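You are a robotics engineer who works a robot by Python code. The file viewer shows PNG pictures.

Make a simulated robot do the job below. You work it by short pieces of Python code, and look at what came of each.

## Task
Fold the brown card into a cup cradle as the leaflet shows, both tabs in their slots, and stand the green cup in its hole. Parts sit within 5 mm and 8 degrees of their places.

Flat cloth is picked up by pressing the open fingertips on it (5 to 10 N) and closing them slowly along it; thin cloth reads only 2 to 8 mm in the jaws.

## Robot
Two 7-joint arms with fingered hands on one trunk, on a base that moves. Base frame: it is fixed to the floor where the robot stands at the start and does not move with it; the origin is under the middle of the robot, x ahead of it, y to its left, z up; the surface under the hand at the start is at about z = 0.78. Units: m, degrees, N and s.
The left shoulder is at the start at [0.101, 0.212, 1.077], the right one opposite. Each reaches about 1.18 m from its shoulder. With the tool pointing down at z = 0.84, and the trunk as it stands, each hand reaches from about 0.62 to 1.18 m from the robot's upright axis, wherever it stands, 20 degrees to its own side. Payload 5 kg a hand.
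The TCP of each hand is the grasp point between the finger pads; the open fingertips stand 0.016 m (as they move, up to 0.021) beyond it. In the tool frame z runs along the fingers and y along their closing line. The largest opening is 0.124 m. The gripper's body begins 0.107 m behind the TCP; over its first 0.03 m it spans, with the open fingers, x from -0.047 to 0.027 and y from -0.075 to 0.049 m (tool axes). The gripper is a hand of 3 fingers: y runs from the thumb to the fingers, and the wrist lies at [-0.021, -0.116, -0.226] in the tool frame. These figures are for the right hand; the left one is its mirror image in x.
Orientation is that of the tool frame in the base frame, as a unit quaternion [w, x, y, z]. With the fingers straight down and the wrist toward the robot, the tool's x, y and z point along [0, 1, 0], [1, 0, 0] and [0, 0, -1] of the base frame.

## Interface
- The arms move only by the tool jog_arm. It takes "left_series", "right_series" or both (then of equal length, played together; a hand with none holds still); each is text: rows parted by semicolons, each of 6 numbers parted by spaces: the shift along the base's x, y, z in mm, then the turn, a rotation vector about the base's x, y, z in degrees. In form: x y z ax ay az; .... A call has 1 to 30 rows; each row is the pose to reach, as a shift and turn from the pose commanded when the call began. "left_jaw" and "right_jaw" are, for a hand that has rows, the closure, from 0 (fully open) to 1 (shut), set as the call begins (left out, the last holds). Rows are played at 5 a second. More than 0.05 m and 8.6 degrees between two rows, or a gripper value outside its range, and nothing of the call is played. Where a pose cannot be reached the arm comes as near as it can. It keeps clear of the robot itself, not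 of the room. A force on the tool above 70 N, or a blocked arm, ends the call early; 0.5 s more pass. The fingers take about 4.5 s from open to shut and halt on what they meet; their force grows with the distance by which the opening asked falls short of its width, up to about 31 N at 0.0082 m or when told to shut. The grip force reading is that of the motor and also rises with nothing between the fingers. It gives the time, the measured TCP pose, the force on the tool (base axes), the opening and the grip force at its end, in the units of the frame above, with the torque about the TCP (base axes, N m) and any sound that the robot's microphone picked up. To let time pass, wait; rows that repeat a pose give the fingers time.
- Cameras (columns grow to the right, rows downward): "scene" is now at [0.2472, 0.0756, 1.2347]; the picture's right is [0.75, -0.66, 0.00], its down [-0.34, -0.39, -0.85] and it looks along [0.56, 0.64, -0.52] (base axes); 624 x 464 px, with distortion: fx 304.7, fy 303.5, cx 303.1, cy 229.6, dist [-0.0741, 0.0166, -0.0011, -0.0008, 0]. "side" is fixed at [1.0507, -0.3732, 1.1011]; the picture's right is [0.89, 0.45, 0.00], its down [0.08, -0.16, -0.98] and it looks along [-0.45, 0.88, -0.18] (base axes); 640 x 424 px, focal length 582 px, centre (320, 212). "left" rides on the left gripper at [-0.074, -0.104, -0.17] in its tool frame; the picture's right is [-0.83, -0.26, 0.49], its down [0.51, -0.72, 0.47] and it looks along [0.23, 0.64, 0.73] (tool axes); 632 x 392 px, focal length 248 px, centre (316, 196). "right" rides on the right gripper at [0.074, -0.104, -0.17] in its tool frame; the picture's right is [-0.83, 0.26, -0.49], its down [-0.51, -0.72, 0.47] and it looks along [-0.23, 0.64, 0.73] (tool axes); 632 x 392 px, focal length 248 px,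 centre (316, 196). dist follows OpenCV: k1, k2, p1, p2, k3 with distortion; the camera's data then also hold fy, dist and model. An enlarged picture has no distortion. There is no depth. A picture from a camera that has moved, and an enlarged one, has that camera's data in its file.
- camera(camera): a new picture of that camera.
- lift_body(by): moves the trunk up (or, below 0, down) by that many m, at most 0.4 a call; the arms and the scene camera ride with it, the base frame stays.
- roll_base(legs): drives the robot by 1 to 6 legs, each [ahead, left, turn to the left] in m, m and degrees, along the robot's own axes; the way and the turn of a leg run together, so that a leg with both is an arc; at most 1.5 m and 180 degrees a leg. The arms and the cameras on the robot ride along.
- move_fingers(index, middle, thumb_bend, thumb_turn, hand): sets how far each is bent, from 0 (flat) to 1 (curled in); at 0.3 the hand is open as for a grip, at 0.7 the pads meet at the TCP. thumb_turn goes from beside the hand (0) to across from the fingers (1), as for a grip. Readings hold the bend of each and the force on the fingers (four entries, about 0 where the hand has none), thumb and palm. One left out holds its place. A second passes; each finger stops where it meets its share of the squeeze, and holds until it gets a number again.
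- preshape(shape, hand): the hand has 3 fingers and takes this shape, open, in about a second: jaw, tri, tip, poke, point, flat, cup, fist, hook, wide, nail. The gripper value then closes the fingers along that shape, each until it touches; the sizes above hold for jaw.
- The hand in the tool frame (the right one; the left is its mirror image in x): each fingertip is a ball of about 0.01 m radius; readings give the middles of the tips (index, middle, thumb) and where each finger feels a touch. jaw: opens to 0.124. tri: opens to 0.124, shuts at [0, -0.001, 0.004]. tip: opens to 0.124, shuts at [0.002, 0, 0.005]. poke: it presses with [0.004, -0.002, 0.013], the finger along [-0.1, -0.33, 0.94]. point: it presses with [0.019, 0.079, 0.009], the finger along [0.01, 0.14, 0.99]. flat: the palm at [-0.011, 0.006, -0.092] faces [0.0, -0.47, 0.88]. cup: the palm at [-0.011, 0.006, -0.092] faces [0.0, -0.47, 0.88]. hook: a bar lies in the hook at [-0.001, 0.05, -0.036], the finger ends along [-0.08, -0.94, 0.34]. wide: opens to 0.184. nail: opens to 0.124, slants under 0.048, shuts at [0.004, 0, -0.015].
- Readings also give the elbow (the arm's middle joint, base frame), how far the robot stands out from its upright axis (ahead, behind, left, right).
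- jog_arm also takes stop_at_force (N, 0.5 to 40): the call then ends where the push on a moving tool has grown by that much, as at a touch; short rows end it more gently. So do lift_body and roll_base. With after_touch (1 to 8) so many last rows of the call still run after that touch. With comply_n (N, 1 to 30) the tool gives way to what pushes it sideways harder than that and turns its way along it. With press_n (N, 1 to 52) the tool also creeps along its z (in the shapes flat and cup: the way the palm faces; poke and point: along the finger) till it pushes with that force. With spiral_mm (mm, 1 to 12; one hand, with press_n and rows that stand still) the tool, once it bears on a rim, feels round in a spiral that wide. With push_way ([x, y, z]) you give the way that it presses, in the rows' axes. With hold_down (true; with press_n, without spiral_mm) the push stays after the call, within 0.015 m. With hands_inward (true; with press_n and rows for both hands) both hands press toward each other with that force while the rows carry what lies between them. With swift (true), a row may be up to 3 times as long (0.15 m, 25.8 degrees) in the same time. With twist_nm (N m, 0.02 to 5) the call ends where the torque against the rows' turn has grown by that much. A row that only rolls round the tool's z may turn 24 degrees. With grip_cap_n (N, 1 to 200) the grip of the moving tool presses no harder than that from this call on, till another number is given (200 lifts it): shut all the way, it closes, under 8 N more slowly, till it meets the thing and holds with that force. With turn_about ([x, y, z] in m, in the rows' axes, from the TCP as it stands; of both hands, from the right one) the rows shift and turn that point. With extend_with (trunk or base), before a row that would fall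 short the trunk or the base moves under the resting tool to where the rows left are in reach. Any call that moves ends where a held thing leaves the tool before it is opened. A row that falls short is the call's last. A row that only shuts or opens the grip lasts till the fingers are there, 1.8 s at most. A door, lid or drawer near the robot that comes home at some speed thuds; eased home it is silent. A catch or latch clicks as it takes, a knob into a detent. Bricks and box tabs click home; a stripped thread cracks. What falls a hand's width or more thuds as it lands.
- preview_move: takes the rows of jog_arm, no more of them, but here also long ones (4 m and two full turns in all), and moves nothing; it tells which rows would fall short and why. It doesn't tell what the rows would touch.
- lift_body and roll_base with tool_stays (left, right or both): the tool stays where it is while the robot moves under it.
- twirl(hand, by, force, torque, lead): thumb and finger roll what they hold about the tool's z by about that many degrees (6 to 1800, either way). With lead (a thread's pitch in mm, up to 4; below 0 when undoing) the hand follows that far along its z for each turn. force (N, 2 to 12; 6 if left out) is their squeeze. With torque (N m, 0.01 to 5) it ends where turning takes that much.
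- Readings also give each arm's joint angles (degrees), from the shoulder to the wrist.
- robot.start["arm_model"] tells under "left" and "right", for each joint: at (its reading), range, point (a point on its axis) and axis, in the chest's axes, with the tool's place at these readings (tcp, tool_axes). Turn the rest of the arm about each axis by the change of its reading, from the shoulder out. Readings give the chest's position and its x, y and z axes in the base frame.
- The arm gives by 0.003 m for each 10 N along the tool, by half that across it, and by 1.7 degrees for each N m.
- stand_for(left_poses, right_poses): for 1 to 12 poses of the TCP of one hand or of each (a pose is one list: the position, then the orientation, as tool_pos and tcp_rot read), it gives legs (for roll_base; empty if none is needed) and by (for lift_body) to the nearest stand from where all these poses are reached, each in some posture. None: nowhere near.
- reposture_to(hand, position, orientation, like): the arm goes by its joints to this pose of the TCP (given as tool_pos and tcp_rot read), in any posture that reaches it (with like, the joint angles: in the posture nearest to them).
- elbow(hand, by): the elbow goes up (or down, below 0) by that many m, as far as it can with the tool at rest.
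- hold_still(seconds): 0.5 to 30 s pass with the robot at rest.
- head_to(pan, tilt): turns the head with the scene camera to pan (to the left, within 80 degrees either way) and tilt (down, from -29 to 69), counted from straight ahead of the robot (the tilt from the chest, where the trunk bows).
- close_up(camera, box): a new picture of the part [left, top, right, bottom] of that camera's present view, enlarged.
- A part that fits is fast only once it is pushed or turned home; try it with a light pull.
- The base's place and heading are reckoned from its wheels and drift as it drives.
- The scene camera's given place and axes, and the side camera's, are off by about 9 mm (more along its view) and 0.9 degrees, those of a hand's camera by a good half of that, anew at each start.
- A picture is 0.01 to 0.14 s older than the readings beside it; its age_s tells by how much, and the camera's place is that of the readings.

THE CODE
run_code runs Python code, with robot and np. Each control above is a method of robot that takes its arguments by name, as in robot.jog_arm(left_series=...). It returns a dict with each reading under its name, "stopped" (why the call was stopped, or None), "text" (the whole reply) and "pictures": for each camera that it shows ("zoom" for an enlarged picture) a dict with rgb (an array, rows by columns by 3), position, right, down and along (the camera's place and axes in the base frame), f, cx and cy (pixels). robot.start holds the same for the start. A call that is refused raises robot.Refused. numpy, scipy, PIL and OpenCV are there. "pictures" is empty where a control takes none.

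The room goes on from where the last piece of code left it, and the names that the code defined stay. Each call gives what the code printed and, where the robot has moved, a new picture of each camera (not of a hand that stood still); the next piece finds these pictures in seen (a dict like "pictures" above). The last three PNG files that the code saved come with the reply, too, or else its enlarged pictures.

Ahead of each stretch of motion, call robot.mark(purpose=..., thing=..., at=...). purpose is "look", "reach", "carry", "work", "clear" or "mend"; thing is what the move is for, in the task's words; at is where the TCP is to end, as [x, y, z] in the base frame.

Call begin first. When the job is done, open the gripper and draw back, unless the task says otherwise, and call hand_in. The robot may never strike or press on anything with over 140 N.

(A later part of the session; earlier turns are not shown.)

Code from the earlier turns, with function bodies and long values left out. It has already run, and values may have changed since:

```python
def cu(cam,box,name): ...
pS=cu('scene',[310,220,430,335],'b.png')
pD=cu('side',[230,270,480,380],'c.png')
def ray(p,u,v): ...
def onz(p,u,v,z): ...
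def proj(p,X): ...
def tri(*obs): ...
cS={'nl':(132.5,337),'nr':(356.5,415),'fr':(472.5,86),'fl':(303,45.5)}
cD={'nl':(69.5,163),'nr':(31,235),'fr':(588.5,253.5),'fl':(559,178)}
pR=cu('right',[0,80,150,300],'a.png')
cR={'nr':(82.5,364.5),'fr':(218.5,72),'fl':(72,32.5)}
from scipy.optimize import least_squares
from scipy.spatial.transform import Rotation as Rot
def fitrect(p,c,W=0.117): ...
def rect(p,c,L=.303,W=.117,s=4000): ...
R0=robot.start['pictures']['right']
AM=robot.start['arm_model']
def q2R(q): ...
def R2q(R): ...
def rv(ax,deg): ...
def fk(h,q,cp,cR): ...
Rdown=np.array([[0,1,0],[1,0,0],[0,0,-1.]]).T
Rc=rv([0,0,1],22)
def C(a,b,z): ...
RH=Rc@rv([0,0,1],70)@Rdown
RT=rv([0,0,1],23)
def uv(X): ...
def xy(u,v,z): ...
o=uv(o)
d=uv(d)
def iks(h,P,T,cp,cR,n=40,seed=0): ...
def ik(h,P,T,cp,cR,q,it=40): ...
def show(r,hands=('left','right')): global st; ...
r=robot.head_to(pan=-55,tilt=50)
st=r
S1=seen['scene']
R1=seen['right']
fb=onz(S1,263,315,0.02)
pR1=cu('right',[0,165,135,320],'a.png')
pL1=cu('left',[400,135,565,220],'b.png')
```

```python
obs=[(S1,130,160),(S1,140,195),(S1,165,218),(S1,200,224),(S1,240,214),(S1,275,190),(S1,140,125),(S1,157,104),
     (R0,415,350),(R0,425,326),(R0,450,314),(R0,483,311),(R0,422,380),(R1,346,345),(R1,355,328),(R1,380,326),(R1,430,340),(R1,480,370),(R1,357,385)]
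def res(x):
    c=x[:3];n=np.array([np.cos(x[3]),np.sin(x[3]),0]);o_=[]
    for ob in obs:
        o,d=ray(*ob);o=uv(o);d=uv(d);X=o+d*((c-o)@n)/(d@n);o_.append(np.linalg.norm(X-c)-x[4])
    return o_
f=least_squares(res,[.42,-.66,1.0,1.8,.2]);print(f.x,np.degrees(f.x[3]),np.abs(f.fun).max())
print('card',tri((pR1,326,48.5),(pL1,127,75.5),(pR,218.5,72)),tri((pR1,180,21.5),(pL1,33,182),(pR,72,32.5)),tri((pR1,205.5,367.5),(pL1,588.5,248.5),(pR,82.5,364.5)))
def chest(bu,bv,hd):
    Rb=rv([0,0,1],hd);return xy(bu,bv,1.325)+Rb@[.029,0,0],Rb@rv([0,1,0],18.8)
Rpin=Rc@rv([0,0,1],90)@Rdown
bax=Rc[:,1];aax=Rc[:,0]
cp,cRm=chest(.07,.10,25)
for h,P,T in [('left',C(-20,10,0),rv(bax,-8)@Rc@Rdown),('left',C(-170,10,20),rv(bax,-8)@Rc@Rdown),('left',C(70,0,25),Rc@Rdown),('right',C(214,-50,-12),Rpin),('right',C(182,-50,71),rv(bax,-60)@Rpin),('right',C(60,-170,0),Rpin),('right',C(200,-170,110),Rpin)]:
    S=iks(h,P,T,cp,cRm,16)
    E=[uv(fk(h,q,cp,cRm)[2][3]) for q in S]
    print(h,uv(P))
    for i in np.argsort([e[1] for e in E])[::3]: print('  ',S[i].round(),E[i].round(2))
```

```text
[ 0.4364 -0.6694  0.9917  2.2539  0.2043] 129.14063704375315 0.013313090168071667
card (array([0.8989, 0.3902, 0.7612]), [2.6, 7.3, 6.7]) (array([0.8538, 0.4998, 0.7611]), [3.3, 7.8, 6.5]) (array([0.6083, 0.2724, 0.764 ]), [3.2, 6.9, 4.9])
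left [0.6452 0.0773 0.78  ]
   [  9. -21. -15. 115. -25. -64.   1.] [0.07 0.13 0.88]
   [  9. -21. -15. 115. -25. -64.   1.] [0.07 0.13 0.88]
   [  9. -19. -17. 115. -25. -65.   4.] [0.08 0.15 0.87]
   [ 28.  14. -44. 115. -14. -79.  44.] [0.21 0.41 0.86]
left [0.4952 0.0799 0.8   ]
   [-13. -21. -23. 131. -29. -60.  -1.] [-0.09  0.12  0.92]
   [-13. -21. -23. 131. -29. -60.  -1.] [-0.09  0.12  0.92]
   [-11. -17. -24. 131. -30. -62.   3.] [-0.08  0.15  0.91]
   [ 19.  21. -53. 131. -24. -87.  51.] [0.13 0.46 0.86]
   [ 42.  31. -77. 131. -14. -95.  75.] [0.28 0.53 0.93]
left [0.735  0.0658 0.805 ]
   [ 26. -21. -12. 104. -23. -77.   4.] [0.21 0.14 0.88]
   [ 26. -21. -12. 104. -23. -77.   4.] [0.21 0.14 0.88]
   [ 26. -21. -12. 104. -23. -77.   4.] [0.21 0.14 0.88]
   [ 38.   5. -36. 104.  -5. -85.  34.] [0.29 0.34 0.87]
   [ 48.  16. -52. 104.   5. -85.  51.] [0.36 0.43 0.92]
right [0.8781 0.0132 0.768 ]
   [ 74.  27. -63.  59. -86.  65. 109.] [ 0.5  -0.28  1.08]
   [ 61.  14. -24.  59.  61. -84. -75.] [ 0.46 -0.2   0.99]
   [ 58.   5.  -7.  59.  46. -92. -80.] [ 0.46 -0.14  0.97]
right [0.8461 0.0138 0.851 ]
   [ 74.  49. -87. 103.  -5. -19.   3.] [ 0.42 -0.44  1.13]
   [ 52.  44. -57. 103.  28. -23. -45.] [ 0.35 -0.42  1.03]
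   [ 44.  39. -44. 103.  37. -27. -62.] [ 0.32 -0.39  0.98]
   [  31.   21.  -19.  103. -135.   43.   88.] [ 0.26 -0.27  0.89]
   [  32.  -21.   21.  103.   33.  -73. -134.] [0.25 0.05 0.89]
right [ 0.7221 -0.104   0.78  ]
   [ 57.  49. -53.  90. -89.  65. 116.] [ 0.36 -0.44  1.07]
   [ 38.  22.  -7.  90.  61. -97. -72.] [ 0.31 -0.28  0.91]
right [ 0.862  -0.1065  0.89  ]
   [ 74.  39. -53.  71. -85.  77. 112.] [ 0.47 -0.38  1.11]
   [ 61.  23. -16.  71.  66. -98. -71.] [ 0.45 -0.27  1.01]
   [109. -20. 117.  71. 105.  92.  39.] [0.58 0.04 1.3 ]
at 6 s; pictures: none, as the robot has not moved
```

```python
print(S1['along'],np.degrees(np.arcsin(-S1['along'][2])))
robot.mark(purpose='reach',thing='brown card',at=[0.63,0.44,1.31])
tl=50 if abs(np.degrees(np.arcsin(-S1['along'][2]))-50)<3 else 32
r=robot.roll_base(legs=[[0.052,0.114,25]]);print(r['text'])
r=robot.head_to(pan=-5,tilt=tl);st=r
```

```text
[ 0.3683 -0.5256 -0.7669] 50.07632187130729
clock: 7.9
left_tool_pos: [0.1775, 0.9319, 1.267]
left_tcp_rot: [0.001, 0.54, 0.842, 0.0]
left_force: [0.4, -0.2, -0.2]
left_ft_torque: [-0.02, 0.01, -0.02]
left_opening: 0.1236
left_grip_force: 0.1
left_shape: jaw
left_bend: [0.3, 0.3, 0.3, 0.97]
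left_finger forces: [0.0, 0.0, 0.0, 0.0, 0.0, 0.0]
left_fingertips: [[-0.0089, 0.0715, 0.0044], [0.0165, 0.0716, 0.005], [0.0004, -0.071, 0.0017]]
left_joint angles: [21.5, 66.3, 46.6, 108.4, 74.2, -105.0, 0.8]
left_elbow: [-0.1784, 0.7594, 1.1532]
right_tool_pos: [0.629, 0.446, 1.3137]
right_tcp_rot: [0.0, 0.54, 0.841, -0.001]
right_force: [0.7, 0.5, -0.2]
right_ft_torque: [0.0, -0.04, -0.02]
right_opening: 0.1237
right_grip_force: 0.1
right_shape: jaw
right_bend: [0.3, 0.3, 0.3, 0.97]
right_finger forces: [0.0, 0.1, 0.0, 0.0, 0.1, 0.0]
right_fingertips: [[0.0091, 0.0707, 0.0039], [-0.0159, 0.0715, 0.0051], [0.0002, -0.0725, 0.0017]]
right_joint angles: [101.9, 19.1, -53.2, 106.3, 52.1, -115.2, 64.6]
right_elbow: [0.6277, 0.0271, 1.285]
trunk travel left (down, up): [-0.505, 0.059]
robot x, y, heading: [0.0235, 0.1236, 24.6]
stands out: [0.779, 0.26, 0.767, 0.426]
chest position: [0.0494, 0.1395, 1.3247]
chest axes: [[0.8605, 0.3949, -0.3219], [-0.4175, 0.9087, -0.0014], [0.2919, 0.1356, 0.9468]]
head pan, tilt: [-55.0, 50.1]
at 9 s; pictures: scene, right, left, side
```

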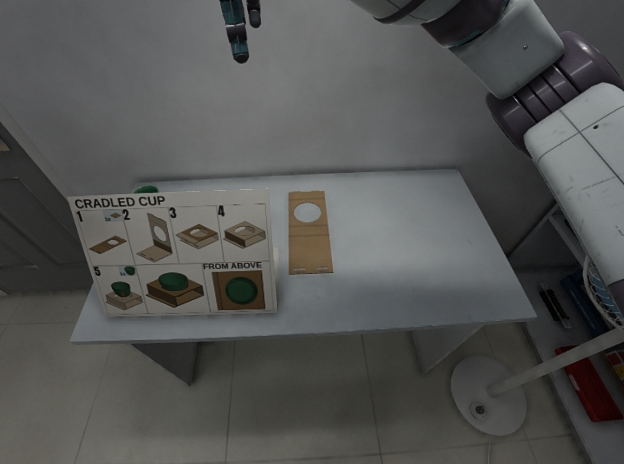

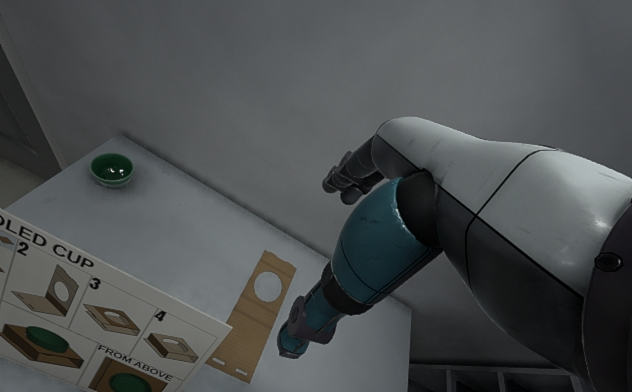

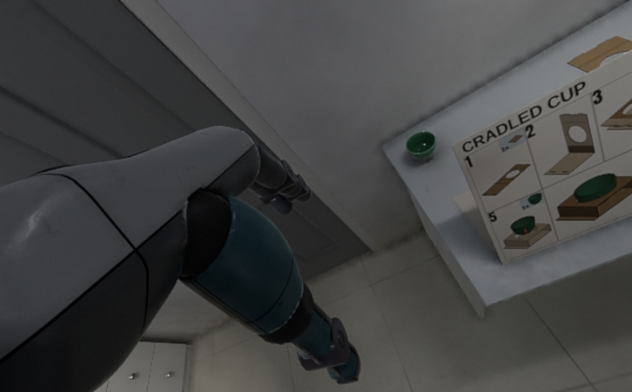

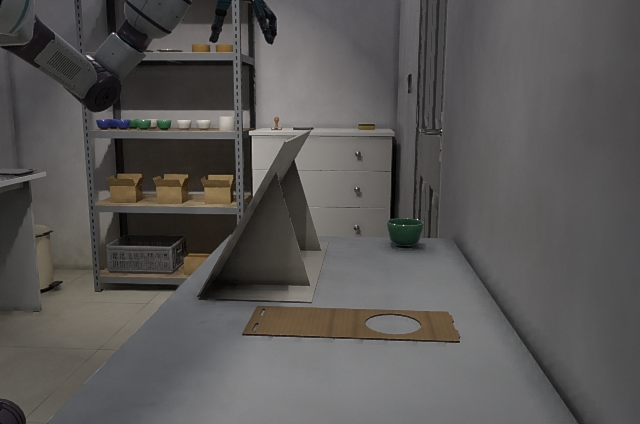

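```python
S2=seen['scene'];R2=seen['right'];L2=seen['left'];st2=st
pR2c=cu('right',[75,140,150,200],'d.png');pL2c=cu('left',[385,120,460,175],'e.png')
pS2=cu('scene',[270,182,350,282],'a.png');pR2=cu('right',[195,243,315,390],'b.png');pS2l=cu('scene',[65,180,285,325],'c.png')
```

```text
at 9 s; pictures: a.png, b.png, c.png
```

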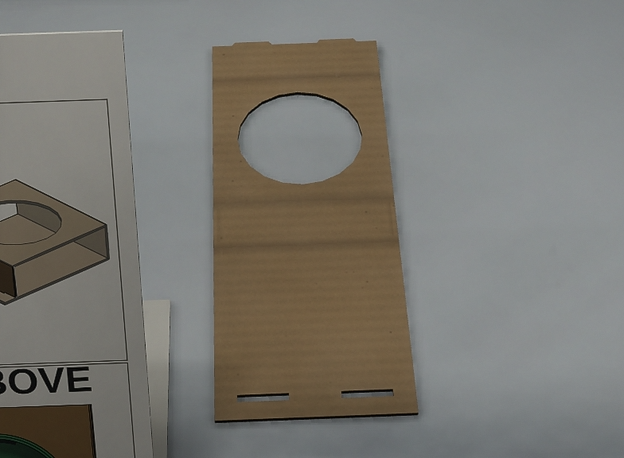

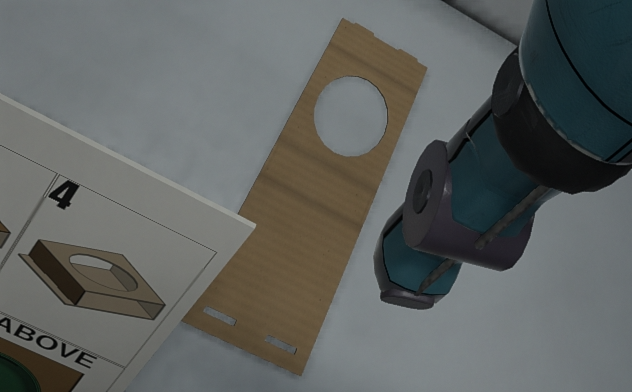

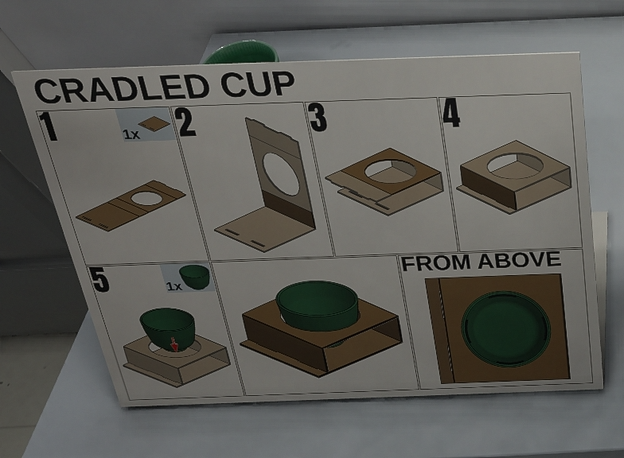

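```python
OBS=[] # (cam,epoch,pic,name,u,v)
def add(cam,ep,p,d):
    for k,v in d.items(): OBS.append((cam,ep,{a:b for a,b in p.items() if a!='rgb'},k,v[0],v[1]))
add('scene',0,pS,cS);add('side',0,pD,cD);add('right',0,pR,cR)
add('right',0,pR1,{'fr':(326,48.5),'fl':(180,21.5),'nr':(205.5,367.5)})
add('left',0,pL1,{'fr':(127,75.5),'fl':(33,182),'nr':(588.5,248.5)})
add('scene',1,pS2,{'fl':(212,46.5),'fr':(376.5,40.5),'nr':(418,413),'nl':(214.5,420.5)})
add('right',1,pR2,{'fl':(342,18),'fr':(427,68),'nr':(302,374.5)})
CAMS=['scene','side','right','left']
PTS={}  # known 3-D points (epoch 1)
def corr(p,cam,x=None,ep=1):
    x=BX if x is None else x
    i=CAMS.index(cam);e=x[9+6*i:15+6*i]
    Rm=np.array([p['right'],p['down'],p['along']]).T
    pos=np.array(p['position'])+Rm@e[:3];Rm=Rm@Rot.from_rotvec(e[3:]).as_matrix()
    if ep==0 or cam=='side':
        D=Rot.from_rotvec([0,0,x[8]]).as_matrix();pos=D@pos+[x[6],x[7],0];Rm=D@Rm
    q=dict(p);q.update(position=pos,right=Rm[:,0],down=Rm[:,1],along=Rm[:,2]);return q
def cardpt(k,x):
    L,W=x[4],x[5]
    a,b={'nl':(0,W/2),'nr':(0,-W/2),'fl':(L,W/2),'fr':(L,-W/2)}[k]
    return np.array([x[0]+a*np.cos(x[3])-b*np.sin(x[3]),x[1]+a*np.sin(x[3])+b*np.cos(x[3]),x[2]])
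ZP=[.783,.004]
def bres(x):
    r=[]
    for cam,ep,p,k,u,v in OBS:
        X=PTS[k] if k in PTS else cardpt(k,x)
        r+=list((proj(corr(p,cam,x,ep),X)-[u,v])/p['f']/0.001)
    r+=[(x[2]-ZP[0])/ZP[1],x[6]/.003,x[7]/.003,x[8]/.006]
    for i in range(4):
        s=1 if i<2 else .55
        r+=list(x[9+6*i:12+6*i]/(.006*s))+list(x[12+6*i:15+6*i]/(.009*s))
    return np.array(r)
def ba():
    global BX
    f=least_squares(bres,BX,x_scale=.01);BX=f.x
    sd=np.sqrt(np.diag(np.linalg.inv(f.jac.T@f.jac)))
    print('card',BX[:6],np.degrees(BX[3]),'sd',sd[:6]);print('odo',BX[6:9]);print(BX[9:].reshape(4,6))
    print('res',f.fun[:2*len(OBS)].round(1))
BX=np.r_[.586,.3215,.783,np.radians(22),.305,.117,np.zeros(27)]
ba()
```

```text
card [0.5809 0.3242 0.7851 0.3837 0.3017 0.1147] 21.984379786902227 sd [0.0014 0.0019 0.0022 0.0031 0.0009 0.0005]
odo [ 0.0001  0.0026 -0.0069]
[[-0.0025 -0.0026  0.0054 -0.016  -0.0133  0.0046]
 [ 0.0003 -0.0022  0.0043 -0.001   0.0016 -0.002 ]
 [-0.0021  0.0058 -0.0048  0.0043 -0.01   -0.0016]
 [ 0.0026 -0.0042  0.0024  0.0085  0.0032  0.0001]]
res [-0.3 -1.4  0.3  0.9  0.1  0.4  0.2  0.   0.2  0.5  0.  -0.4 -0.2 -0.3  0.   0.2  0.1  0.6  0.   1.   0.4  0.4 -0.5 -0.8 -0.7 -0.3 -0.3 -1.2  0.7 -0.2  0.1
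 -0.1 -0.4 -0.   0.   0.3 -0.9  0.5 -0.  -0.3  0.4 -0.1  0.4 -0.5  0.2 -1.4  0.2  1.4]
at 9 s; pictures: none, as the robot has not moved
```

```python
Rc=rv([0,0,1],np.degrees(BX[3]));O=np.array([BX[0],BX[1],.78]);aax=Rc[:,0];bax=Rc[:,1]
def cc(X): return (Rc.T@(np.array(X)-O)*1000)
robot.mark(purpose='reach',thing='brown card',at=[float(x) for x in C(213,-49,20)])
r=robot.preshape(shape='flat',hand='left')
r=robot.preshape(shape='nail',hand='right');show(r)
cu('side',[195,0,295,60],'a.png');
```

```text
stopped: None t 11.2
left pos [0.177, 0.9299, 1.2683] F [0.4, -0.2, 0.5] T [-0.01, 0.0, -0.01] open 0.0 gf 0.0 ff [0.0, 0.0, 0.0, 0.0, 0.0, 0.0] bend [0.0, 0.0, 0.32, 0.0]
   q [21.5, 66.3, 46.6, 108.4, 74.2, -105.0, 0.8] elbow uv [0.134 0.768 1.152] tips [[-0.0159, 0.1162, -0.0271], [0.015, 0.1311, -0.0237], [-0.0525, 0.069, -0.0585]]
right pos [0.6299, 0.4434, 1.3146] F [0.6, -0.4, -0.4] T [-0.01, 0.02, 0.0] open 0.1162 gf 0.0 ff [0.1, 0.0, 0.1, 0.1, 0.0, 0.0] bend [0.31, 0.9, 0.3, 0.97]
   q [101.9, 19.2, -53.2, 106.3, 52.1, -115.2, 64.6] elbow uv [ 0.59  -0.221  1.284] tips [[-0.0002, 0.0709, 0.0023], [-0.0145, -0.0037, -0.0501], [0.0002, -0.0725, 0.0017]]
at 11 s; pictures: scene, right, left, side, a.png
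```

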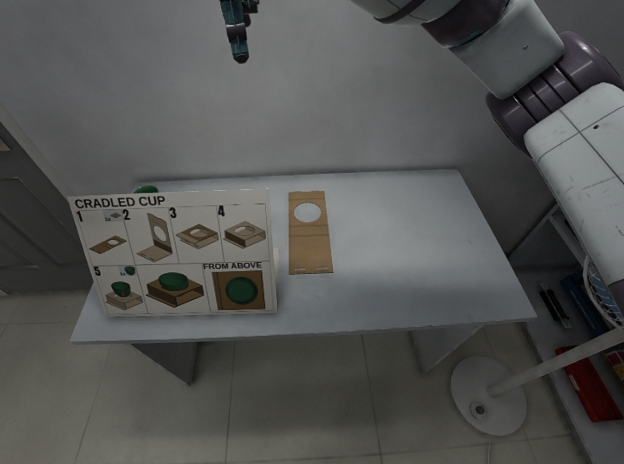

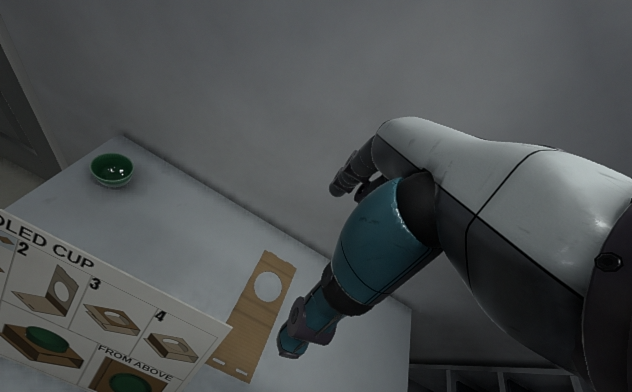

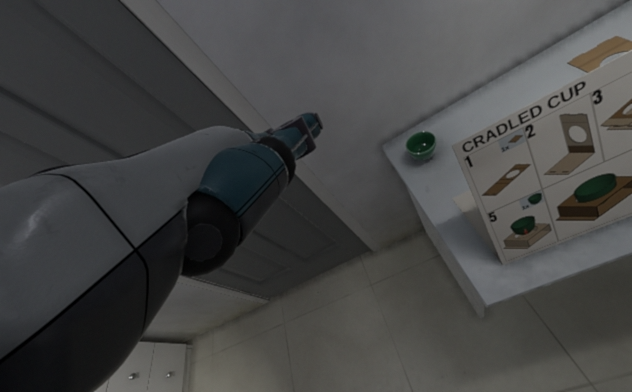

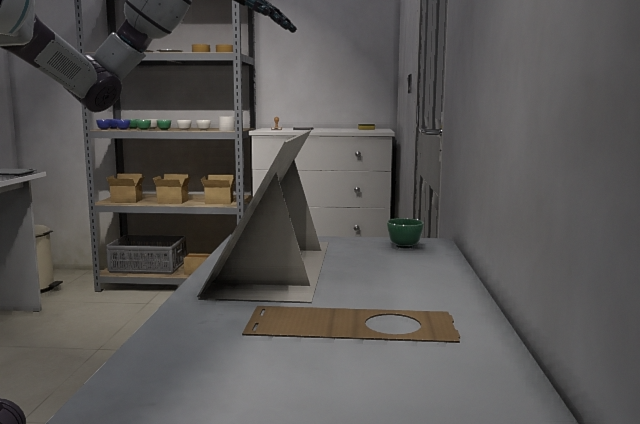

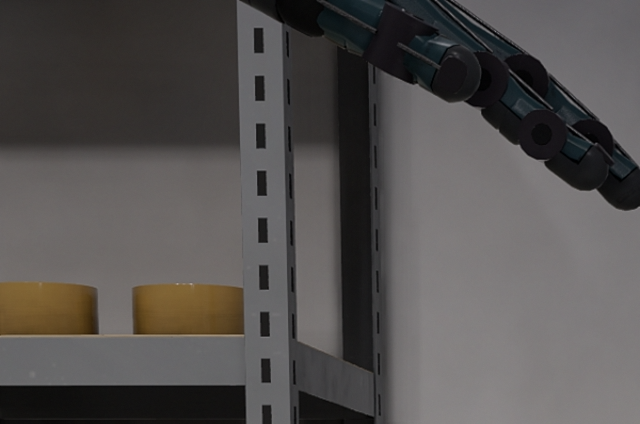

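```python
from scipy.interpolate import PchipInterpolator
CMD={}
def sync(h,r=None):
    r=r or st;CMD[h]=(np.array(r[h+'_tool_pos']),q2R(r[h+'_tcp_rot']))
def rows(h,poses):
    P0,R0_=CMD[h]
    return '; '.join(' '.join('%.2f'%v for v in np.r_[(P-P0)*1000,np.degrees(Rot.from_matrix(R@R0_.T).as_rotvec())]) for P,R in poses)
def spline(h,wps,n,ease=True):
    W=[CMD[h]]+list(wps);R0_=W[0][1]
    V=np.array([np.r_[P,Rot.from_matrix(R@R0_.T).as_rotvec()] for P,R in W])
    d=np.r_[0,np.cumsum(np.linalg.norm(np.diff(V,axis=0)*[1,1,1,.25,.25,.25],axis=1)+1e-6)]
    t=np.arange(1,n+1)/n
    if ease: t=.45*t+.55*(.5-.5*np.cos(np.pi*t))
    X=PchipInterpolator(d/d[-1],V)(np.clip(t,0,1))
    return [(x[:3],Rot.from_rotvec(x[3:]).as_matrix()@R0_) for x in X]
def go(left=None,right=None,preview=False,quiet=False,**kw):
    global st
    a={}
    if left: a['left_series']=rows('left',left)
    if right: a['right_series']=rows('right',right)
    pv=robot.preview_move(**a)
    if preview or 'every row is in reach' not in pv['text']:
        print(pv['text'])
        if preview: return
        raise RuntimeError('short')
    r=robot.jog_arm(**a,**kw);st=r
    hs=[h for h,p in(('left',left),('right',right)) if p]
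    for h,p in(('left',left),('right',right)):
        if p:
            if r['stopped'] or 'press_n' in kw or 'comply_n' in kw: sync(h,r)
            else: CMD[h]=p[-1]
    if not quiet: show(r,hs)
    return r
def tips(h,r=None):
    r=r or st;return np.array(r[h+'_tool_pos'])+np.array(r[h+'_fingertips'])@q2R(r[h+'_tcp_rot']).T
def mark(pu,th,P): robot.mark(purpose=pu,thing=th,at=[float(x) for x in P])
sync('left');sync('right')
Rpin=Rc@rv([0,0,1],90)@Rdown
RL=rv(bax,-13)@Rc@Rdown;tipL=np.array([.015,.1311,-.0237])
def Lp(a,b,z,R=RL): return (C(a,b,z)-R@tipL,R)
pl=spline('left',[Lp(-20,330,400,rv(bax,-4)@Rc@Rdown),Lp(10,40,260,rv(bax,-9)@Rc@Rdown),Lp(55,12,140),Lp(95,12,50)],28)
pr=spline('right',[(C(170,-30,330),Rc@rv([0,0,1],50)@Rdown),(C(213,-49,25),Rpin)],28)
go(left=pl,right=pr,preview=True)
mark('reach','brown card',pr[-1][0])
r=go(left=pl,right=pr,right_jaw=0.76)
print(r['chest position'])
```

```text
left hand would fall short: row 10, 11, 12, 13, 14, 15, 16, 17, 18, 19, 20, 21, 22, 23, 24, 25, 26, 27, 28 (row 10: joint 4 at its end (1 is at the shoulder); short by 0.01 m and 0.0 degrees; another posture of the arm reaches the last pose; with extend_with the robot looks for a place from which the rows are in reach)
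left fingertips at the last pose, as now bent (base frame): [[0.663, 0.337, 0.831], [0.665, 0.371, 0.83], [0.627, 0.284, 0.85]]
right fingertips at the last pose, as now bent (base frame): [[0.77, 0.425, 0.802], [0.81, 0.359, 0.862], [0.824, 0.291, 0.803]]
left hand would fall short: row 10, 11, 12, 13, 14, 15, 16, 17, 18, 19, 20, 21, 22, 23, 24, 25, 26, 27, 28 (row 10: joint 4 at its end (1 is at the shoulder); short by 0.01 m and 0.0 degrees; another posture of the arm reaches the last pose; with extend_with the robot looks for a place from which the rows are in reach)
left fingertips at the last pose, as now bent (base frame): [[0.663, 0.337, 0.831], [0.665, 0.371, 0.83], [0.627, 0.284, 0.85]]
right fingertips at the last pose, as now bent (base frame): [[0.77, 0.425, 0.802], [0.81, 0.359, 0.862], [0.824, 0.291, 0.803]]
Traceback (most recent call last):
  File "code15", line 46, in <module>
    r=go(left=pl,right=pr,right_jaw=0.76)
  File "code15", line 26, in go
    raise RuntimeError('short')
RuntimeError: short
at 13 s; pictures: scene, side
```

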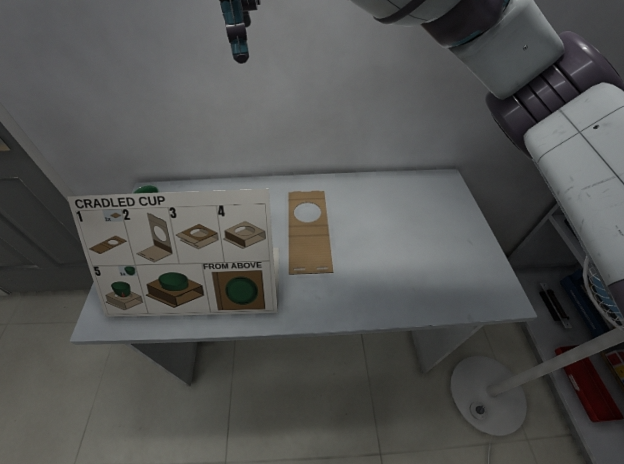

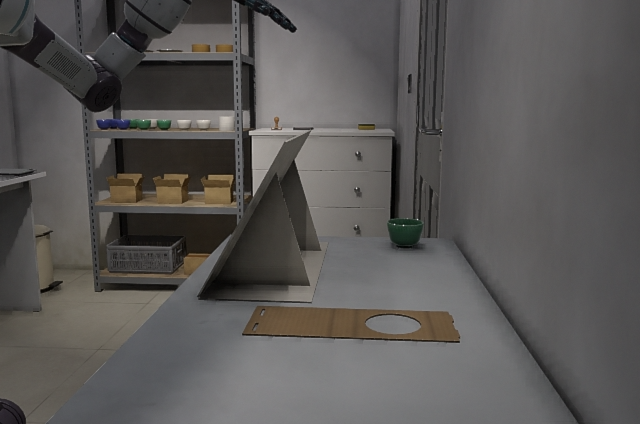

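```python
pl=spline('left',[Lp(110,330,440,rv([0,0,1],-10)@rv(bax,-8)@Rc@Rdown),Lp(125,10,360,rv([0,0,1],-12)@rv(bax,-13)@Rc@Rdown),Lp(105,5,200),Lp(95,12,50)],30)
pr=spline('right',[(C(180,-45,330),Rc@rv([0,0,1],50)@Rdown),(C(213,-49,25),Rpin)],26);pr+=[pr[-1]]*4
for (P,R),(P2,R2_) in list(zip(pl,pr))[::3]: print(uv(P+R@tipL).round(2),uv(P+R@[.021,-.116,-.226]).round(2),'|',uv(P2).round(2),uv(P2+R2_@[-.021,-.116,-.226]).round(2))
go(left=pl,right=pr,preview=True)
```

```text
[0.66 0.79 1.29] [0.42 0.79 1.49] | [0.76 0.15 1.31] [0.64 0.13 1.53]
[0.69 0.72 1.28] [0.44 0.73 1.47] | [0.78 0.12 1.28] [0.67 0.08 1.5 ]
[0.73 0.62 1.26] [0.47 0.65 1.45] | [0.8  0.08 1.23] [0.7  0.01 1.46]
[0.76 0.5  1.24] [0.5  0.55 1.42] | [0.82 0.04 1.17] [ 0.74 -0.05  1.4 ]
[0.78 0.37 1.21] [0.51 0.43 1.38] | [0.84 0.02 1.1 ] [ 0.78 -0.08  1.33]
[0.79 0.21 1.19] [0.52 0.28 1.34] | [0.85 0.02 1.02] [ 0.82 -0.1   1.25]
[0.79 0.09 1.15] [0.51 0.16 1.29] | [0.86 0.01 0.94] [ 0.85 -0.1   1.17]
[0.77 0.07 1.06] [0.49 0.11 1.2 ] | [0.87 0.02 0.87] [ 0.87 -0.1   1.1 ]
[0.76 0.08 0.95] [0.48 0.09 1.09] | [0.87 0.02 0.82] [ 0.89 -0.1   1.04]
[0.76 0.08 0.87] [0.47 0.09 1.01] | [0.87 0.02 0.8 ] [ 0.89 -0.1   1.03]
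every row is in reach
left fingertips at the last pose, as now bent (base frame): [[0.663, 0.337, 0.831], [0.665, 0.371, 0.83], [0.627, 0.284, 0.85]]
right fingertips at the last pose, as now bent (base frame): [[0.77, 0.425, 0.802], [0.81, 0.359, 0.862], [0.824, 0.291, 0.803]]
at 15 s; pictures: scene, side
```

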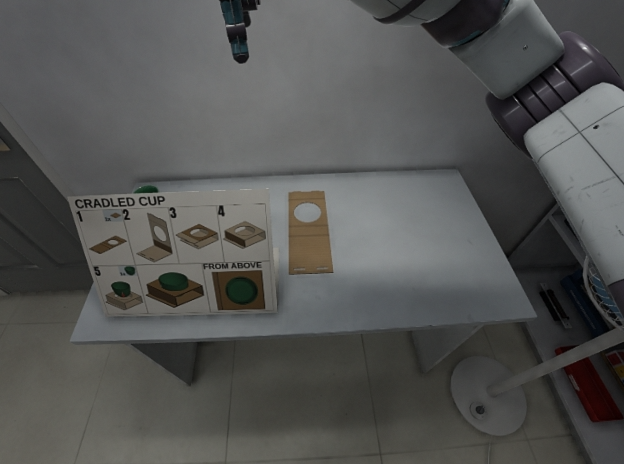

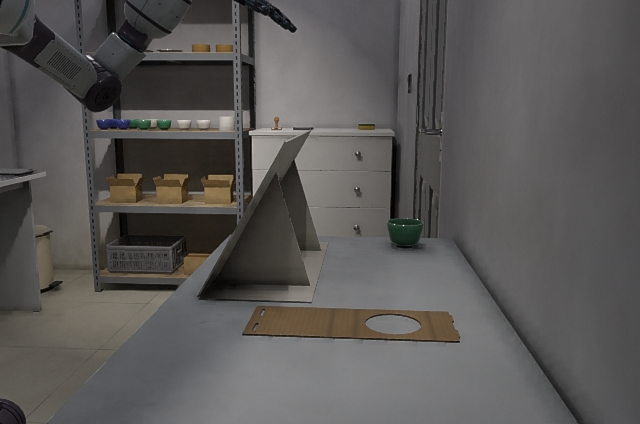

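```python
def spline(h,wps,n,ease=.55):
    W=[CMD[h]]+list(wps);R0_=W[0][1]
    V=np.array([np.r_[P,Rot.from_matrix(R@R0_.T).as_rotvec()] for P,R in W])
    d=np.r_[0,np.cumsum(np.linalg.norm(np.diff(V,axis=0)*[1,1,1,.25,.25,.25],axis=1)+1e-6)]
    t=np.arange(1,n+1)/n
    t=(1-ease)*t+ease*(.5-.5*np.cos(np.pi*t))
    X=PchipInterpolator(d/d[-1],V)(np.clip(t,0,1))
    return [(x[:3],Rot.from_rotvec(x[3:]).as_matrix()@R0_) for x in X]
pl=spline('left',[Lp(110,330,440,rv([0,0,1],-10)@rv(bax,-8)@Rc@Rdown),Lp(125,10,360,rv([0,0,1],-12)@rv(bax,-13)@Rc@Rdown),Lp(105,5,200),Lp(95,12,50)],30,.4)
print(max(np.linalg.norm(a[0]-b[0]) for a,b in zip(pl,pl[1:])))
mark('reach','brown card',pr[-1][0])
r=go(left=pl,right=pr,right_jaw=0.76)
print(r['chest position'])
```

```text
0.05218645535290734
Traceback (most recent call last):
  File "code17", line 13, in <module>
    r=go(left=pl,right=pr,right_jaw=0.76)
  File "code15", line 27, in go
    r=robot.jog_arm(**a,**kw);st=r
Refused: row 15 steps farther than a row can; nothing moved
at 15 s; pictures: scene, side
```

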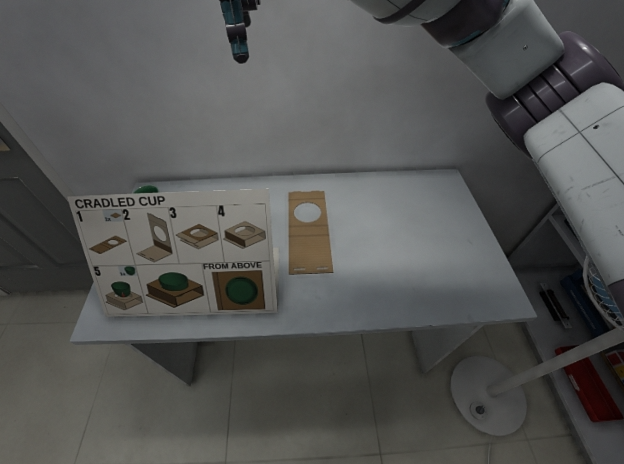

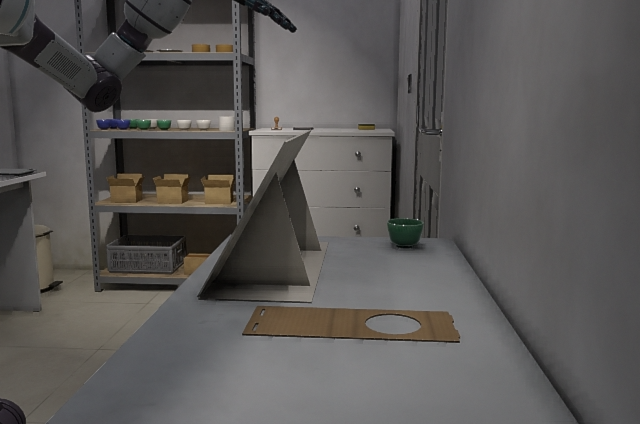

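```python
def spline(h,wps,n,ease=.55):
    W=[CMD[h]]+list(wps);R0_=W[0][1]
    V=np.array([np.r_[P,Rot.from_matrix(R@R0_.T).as_rotvec()] for P,R in W]);w=[1,1,1,.25,.25,.25]
    d=np.r_[0,np.cumsum(np.linalg.norm(np.diff(V,axis=0)*w,axis=1)+1e-6)]
    f=PchipInterpolator(d/d[-1],V);s=np.linspace(0,1,400)
    al=np.r_[0,np.cumsum(np.linalg.norm(np.diff(f(s),axis=0)*w,axis=1)+1e-9)]
    t=np.arange(1,n+1)/n
    t=(1-ease)*t+ease*(.5-.5*np.cos(np.pi*t))
    X=f(np.interp(t,al/al[-1],s))
    return [(x[:3],Rot.from_rotvec(x[3:]).as_matrix()@R0_) for x in X]
pl=spline('left',[Lp(110,330,440,rv([0,0,1],-10)@rv(bax,-8)@Rc@Rdown),Lp(125,10,360,rv([0,0,1],-12)@rv(bax,-13)@Rc@Rdown),Lp(105,5,200),Lp(95,12,50)],30,.45)
print(max(np.linalg.norm(a[0]-b[0]) for a,b in zip(pl,pl[1:])))
mark('reach','brown card',pr[-1][0])
r=go(left=pl,right=pr,right_jaw=0.76)
print(r['chest position'])
```

```text
0.04490504536032868
stopped: None t 21.9
left pos [0.5567, 0.3126, 0.7777] F [0.1, 0.6, -0.4] T [-0.03, 0.01, -0.03] open 0.0 gf 0.0 ff [0.0, 0.0, 0.0, 0.0, 0.1, 0.0] bend [0.0, 0.0, 0.32, 0.0]
   q [48.0, 27.2, -71.8, 116.2, -11.1, -82.5, 72.6] elbow uv [0.331 0.511 0.938] tips [[-0.0155, 0.1192, -0.0303], [0.015, 0.1311, -0.0237], [-0.0525, 0.069, -0.0585]]
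right pos [0.7952, 0.3575, 0.8045] F [0.1, 0.3, 0.5] T [-0.03, 0.01, 0.0] open 0.0304 gf 0.1 ff [0.1, 0.0, 0.0, 0.0, 0.0, 0.0] bend [0.71, 0.93, 0.5, 1.0]
   q [72.6, 27.6, -58.0, 63.5, 89.9, -69.4, -66.6] elbow uv [ 0.494 -0.29   1.074] tips [[0.0057, 0.0252, -0.0154], [-0.0124, -0.004, -0.0565], [0.0031, -0.0261, -0.017]]
[0.0504, 0.1362, 1.3252]
at 22 s; pictures: scene, right, left, side
```

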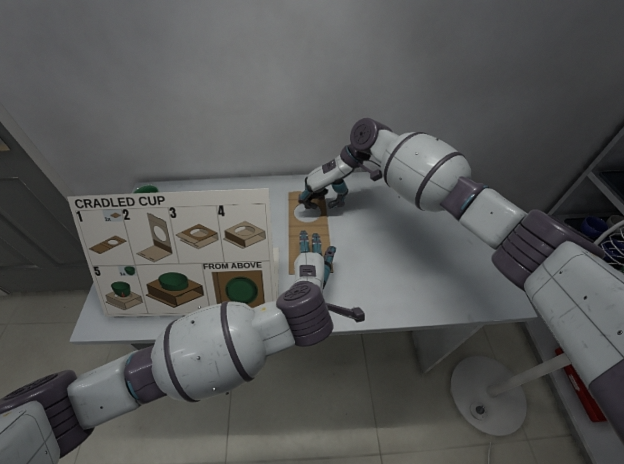

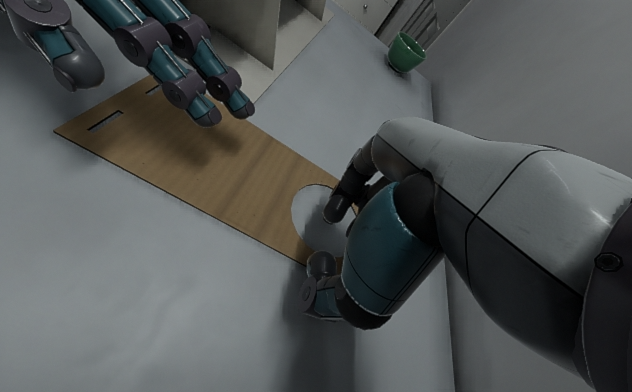

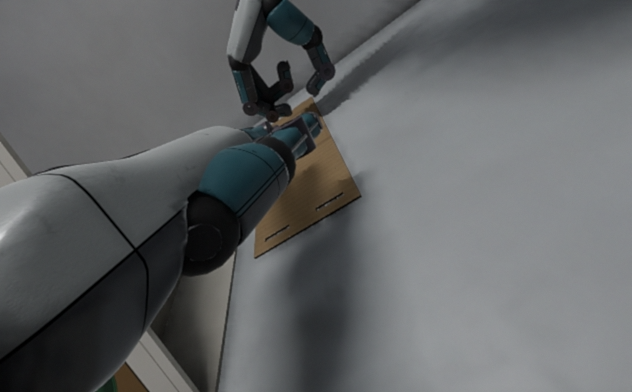

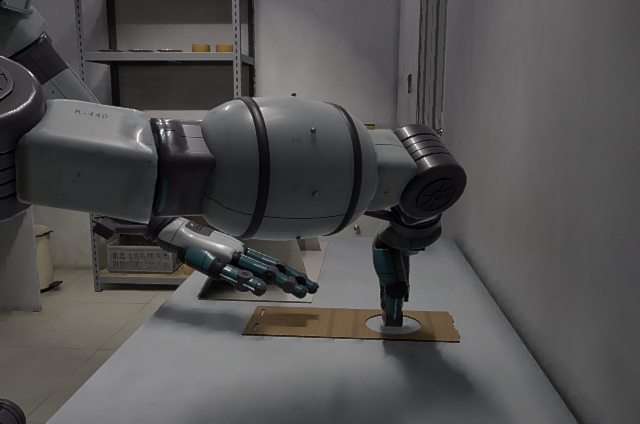

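```python
print(cc(tips('right')[0]),cc(tips('right')[2]),[cc(t) for t in tips('left')])
pR3=cu('right',[40,70,370,290],'a.png');pL3=cu('left',[215,40,385,270],'b.png');pL3b=cu('left',[225,50,345,130],'c.png')
for k in('nr','nl','fr','fl'): print(k,proj(corr(pR3,'right'),cardpt(k,BX)),proj(corr(pL3,'left'),cardpt(k,BX)))
for t in tips('right'): print(proj(corr(pL3b,'left'),t),proj(corr(pR3,'right'),t))
for t in tips('left'): print(proj(corr(pR3,'right'),t))
```

```text
[205.6414 -24.1232  39.9207] [208.069  -75.4324  41.4962] [array([ 82.7079, -17.5695,  53.6969]), array([95.8586, 12.9011, 49.9524]), array([ 27.3986, -54.4462,  69.984 ])]
nr [57.595 89.377] [405.4141 265.8536]
nl [248.0993 -17.5158] [227.2199 371.957 ]
fr [646.4575 408.1605] [329.0746  97.4388]
fl [658.3777 249.0804] [244.9504 159.1419]
[309.4889 288.274 ] [550.4317 246.4202]
[300.1895  87.6874] [630.7193 279.8136]
[448.6669 175.3059] [530.6528 341.4933]
[328.551   71.5353]
[387.9731  61.5021]
[104.0619 -13.7822]
at 22 s; pictures: a.png, b.png, c.png
```

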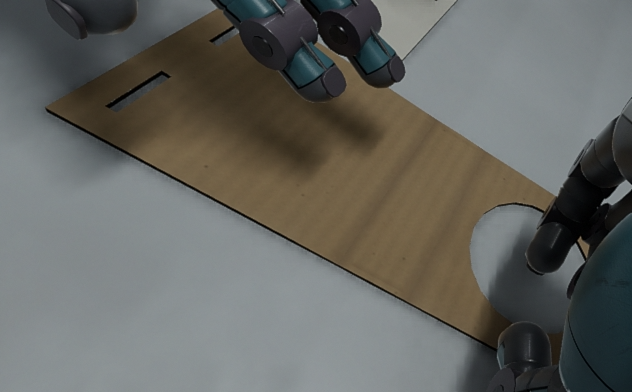

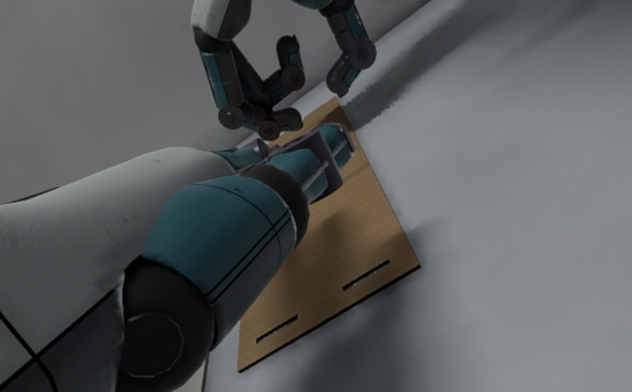

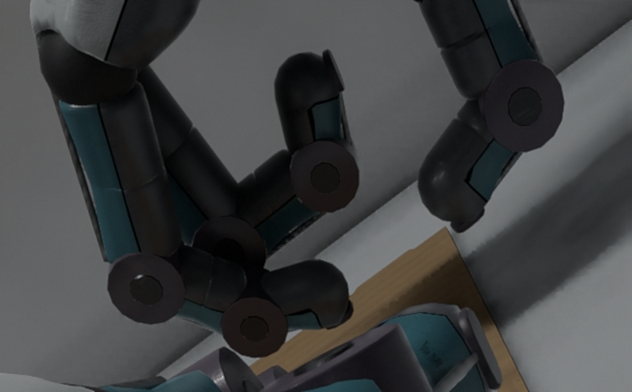

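```python
tr=tips('right');tl_=tips('left')
PTS.update(ri3=tr[0],rm3=tr[1],rt3=tr[2],li3=tl_[0],lm3=tl_[1],lt3=tl_[2])
add('right',1,pR3,{'nr':(47,108),'li3':(325,80),'lm3':(384,69)})
add('left',1,pL3,{'nr':(419,264),'nl':(238,369)})
add('left',1,pL3b,{'fr':(447,228),'ri3':(317,290),'rm3':(305,83),'rt3':(451,181)})
ZP[1]=.006
ba()
pD3=cu('side',[230,255,430,350],'a.png');pS3=cu('scene',[280,180,350,260],'b.png');pR3b=cu('right',[280,175,380,300],'c.png')
for t in list(tl_)+list(tr): print(proj(corr(pD3,'side'),t),proj(corr(pS3,'scene'),t),proj(corr(pR3b,'right'),t))
for k in('nr','nl','fr','fl'): print(k,proj(corr(pD3,'side'),cardpt(k,BX)),proj(corr(pS3,'scene'),cardpt(k,BX)))
print(st['robot x, y, heading'])
```

```text
card [0.5835 0.3211 0.783  0.3785 0.303  0.1149] 21.685352254933186 sd [0.0003 0.0003 0.0003 0.0015 0.0005 0.0003]
odo [-0.0003 -0.0002 -0.0075]
[[-0.0033 -0.0005  0.0082 -0.0132 -0.0075  0.0066]
 [ 0.0008 -0.0017 -0.0001 -0.0024  0.0048 -0.0009]
 [-0.0013  0.0014 -0.0055 -0.0011 -0.0052 -0.0022]
 [ 0.0002 -0.0036  0.004   0.0121  0.0047  0.0007]]
res [-0.7 -1.4  0.4  0.8 -0.4  0.2 -0.2  0.   0.1  0.4 -0.2 -0.4 -0.1 -0.2  0.3  0.1  1.7  2.4  0.1  2.4  1.5  1.6 -2.  -2.4 -1.8 -2.3 -1.9 -2.7  0.8 -0.1  0.2
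 -0.6 -1.   0.3  0.2 -0.1 -0.6  0.3  0.6  0.1  0.6  0.2  1.6  0.7  0.2 -0.3  0.4  0.8  0.   0.4 -1.  -0.4  0.5 -1.1 -1.3 -1.3  0.1  1.9 -0.8 -0.9 -1.5 -0.4
  0.9  4.4  3.3 -4. ]
[232.5451 175.7158] [311.0337 320.4314] [ -60.9574 -188.7229]
[267.0633 163.6917] [243.5058 305.6564] [  44.0561 -208.6266]
[ 97.8089 163.3655] [405.6536 394.8566] [-458.6718 -333.1313]
[503.2688 216.7151] [307.3299 146.498 ] [329.6495 116.155 ]
[550.3513 149.5653] [365.1915  60.8701] [469.1569 178.757 ]
[513.6585 254.2432] [407.4906 137.1692] [294.3059 285.4146]
nr [ 38.4242 312.1251] [417.459  528.1693]
nl [ 87.0504 223.5888] [163.064  537.5556]
fr [735.4107 335.5568] [363.6067  62.7046]
fl [699.2283 241.7839] [159.2002  69.3971]
[0.0235, 0.1235, 24.6]
at 22 s; pictures: a.png, b.png, c.png
```

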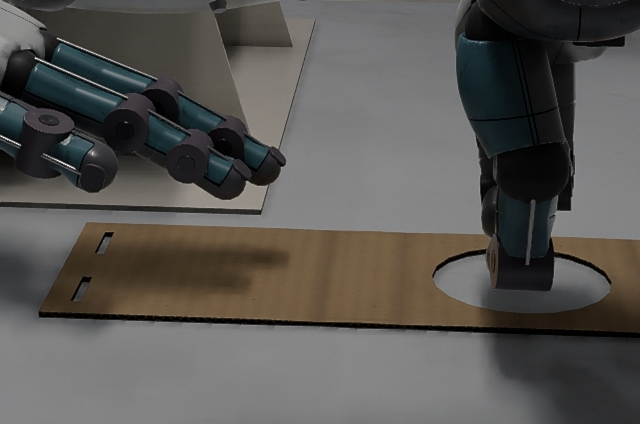

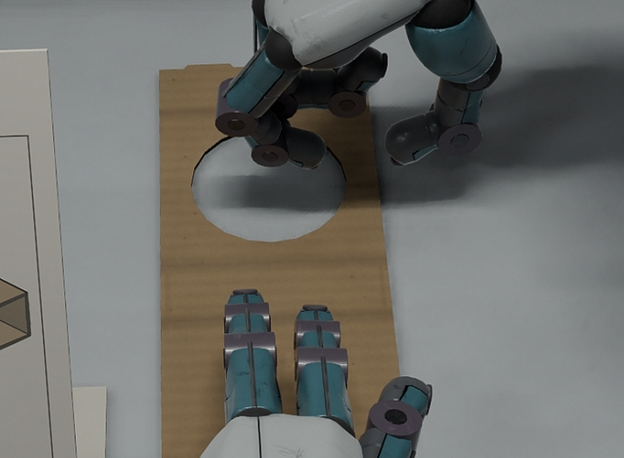

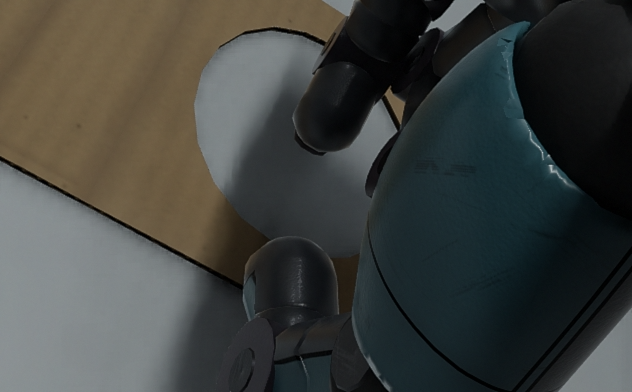

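```python
Rc=rv([0,0,1],np.degrees(BX[3]));O=np.array([BX[0],BX[1],.78]);aax=Rc[:,0];bax=Rc[:,1]
Rpin=Rc@rv([0,0,1],90)@Rdown;RL=rv(bax,-13)@Rc@Rdown
def Lp(a,b,z,R=None):
    R=RL if R is None else R
    return (C(a,b,z)-R@tipL,R)
def line(h,P,R=None,n=4):
    return spline(h,[(np.array(P),CMD[h][1] if R is None else R)],n,0)
def hold(h,n): return [CMD[h]]*n
mark('reach','brown card',C(218.5,-48.7,0))
go(left=spline('left',[Lp(111,10,18)],5),right=spline('right',[(C(218.5,-48.7,0),Rpin)],5),quiet=True)
mark('work','brown card',Lp(111,10,12)[0])
go(left=line('left',Lp(111,10,8)[0],n=8),stop_at_force=5)
print([cc(t) for t in tips('left')])
mark('reach','brown card',C(218.5,-48.7,-5))
go(right=hold('right',6),press_n=3)
print([cc(t) for t in tips('right')],st['left_force'],st['left_finger forces'])
cu('scene',[280,185,350,255],'a.png');cu('right',[250,150,380,290],'b.png');cu('side',[270,270,470,360],'c.png');
```

```text
stopped: None t 25.5
left pos [0.5756, 0.3117, 0.7361] F [0.3, -0.8, 1.6] T [0.09, -0.18, 0.01] open 0.0 gf 0.0 ff [0.0, 1.8, 0.1, 0.0, 0.1, 0.0] bend [0.0, 0.0, 0.32, 0.0]
   q [47.2, 25.6, -72.5, 109.9, -13.1, -77.6, 74.3] elbow uv [0.331 0.5   0.931] tips [[-0.0155, 0.1192, -0.0303], [0.0145, 0.1324, -0.0251], [-0.0525, 0.069, -0.0585]]
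   left_touch [None, [0.0158, 0.1299, -0.0167], None]
[array([ 98.3517, -21.5029,  12.7329]), array([112.3906,   8.5038,  10.7876]), array([ 43.042 , -58.5582,  28.6081])]
stopped: None t 26.9
right pos [0.8035, 0.3576, 0.7737] F [-0.6, 1.5, 3.7] T [0.09, 0.06, 0.01] open 0.0303 gf 0.0 ff [3.6, 0.0, 0.0, 0.1, 0.0, 0.1] bend [0.71, 0.93, 0.5, 1.0]
   q [71.7, 25.6, -57.5, 58.5, 90.0, -68.6, -70.6] elbow uv [ 0.496 -0.272  1.067] tips [[0.0048, 0.025, -0.0143], [-0.0124, -0.004, -0.0565], [0.0031, -0.0261, -0.017]]
   right_touch [[0.0082, 0.0186, -0.0051], None, None]
[array([213.0879, -22.443 ,   8.1321]), array([230.5309, -51.5749,  50.1411]), array([214.9883, -73.5483,  10.5872])] [-0.9, -1.5, 3.3] [0.1, 3.1, 0.1, 0.0, 0.0, 0.0]
at 27 s; pictures: scene, right, left, side, a.png, b.png, c.png
```

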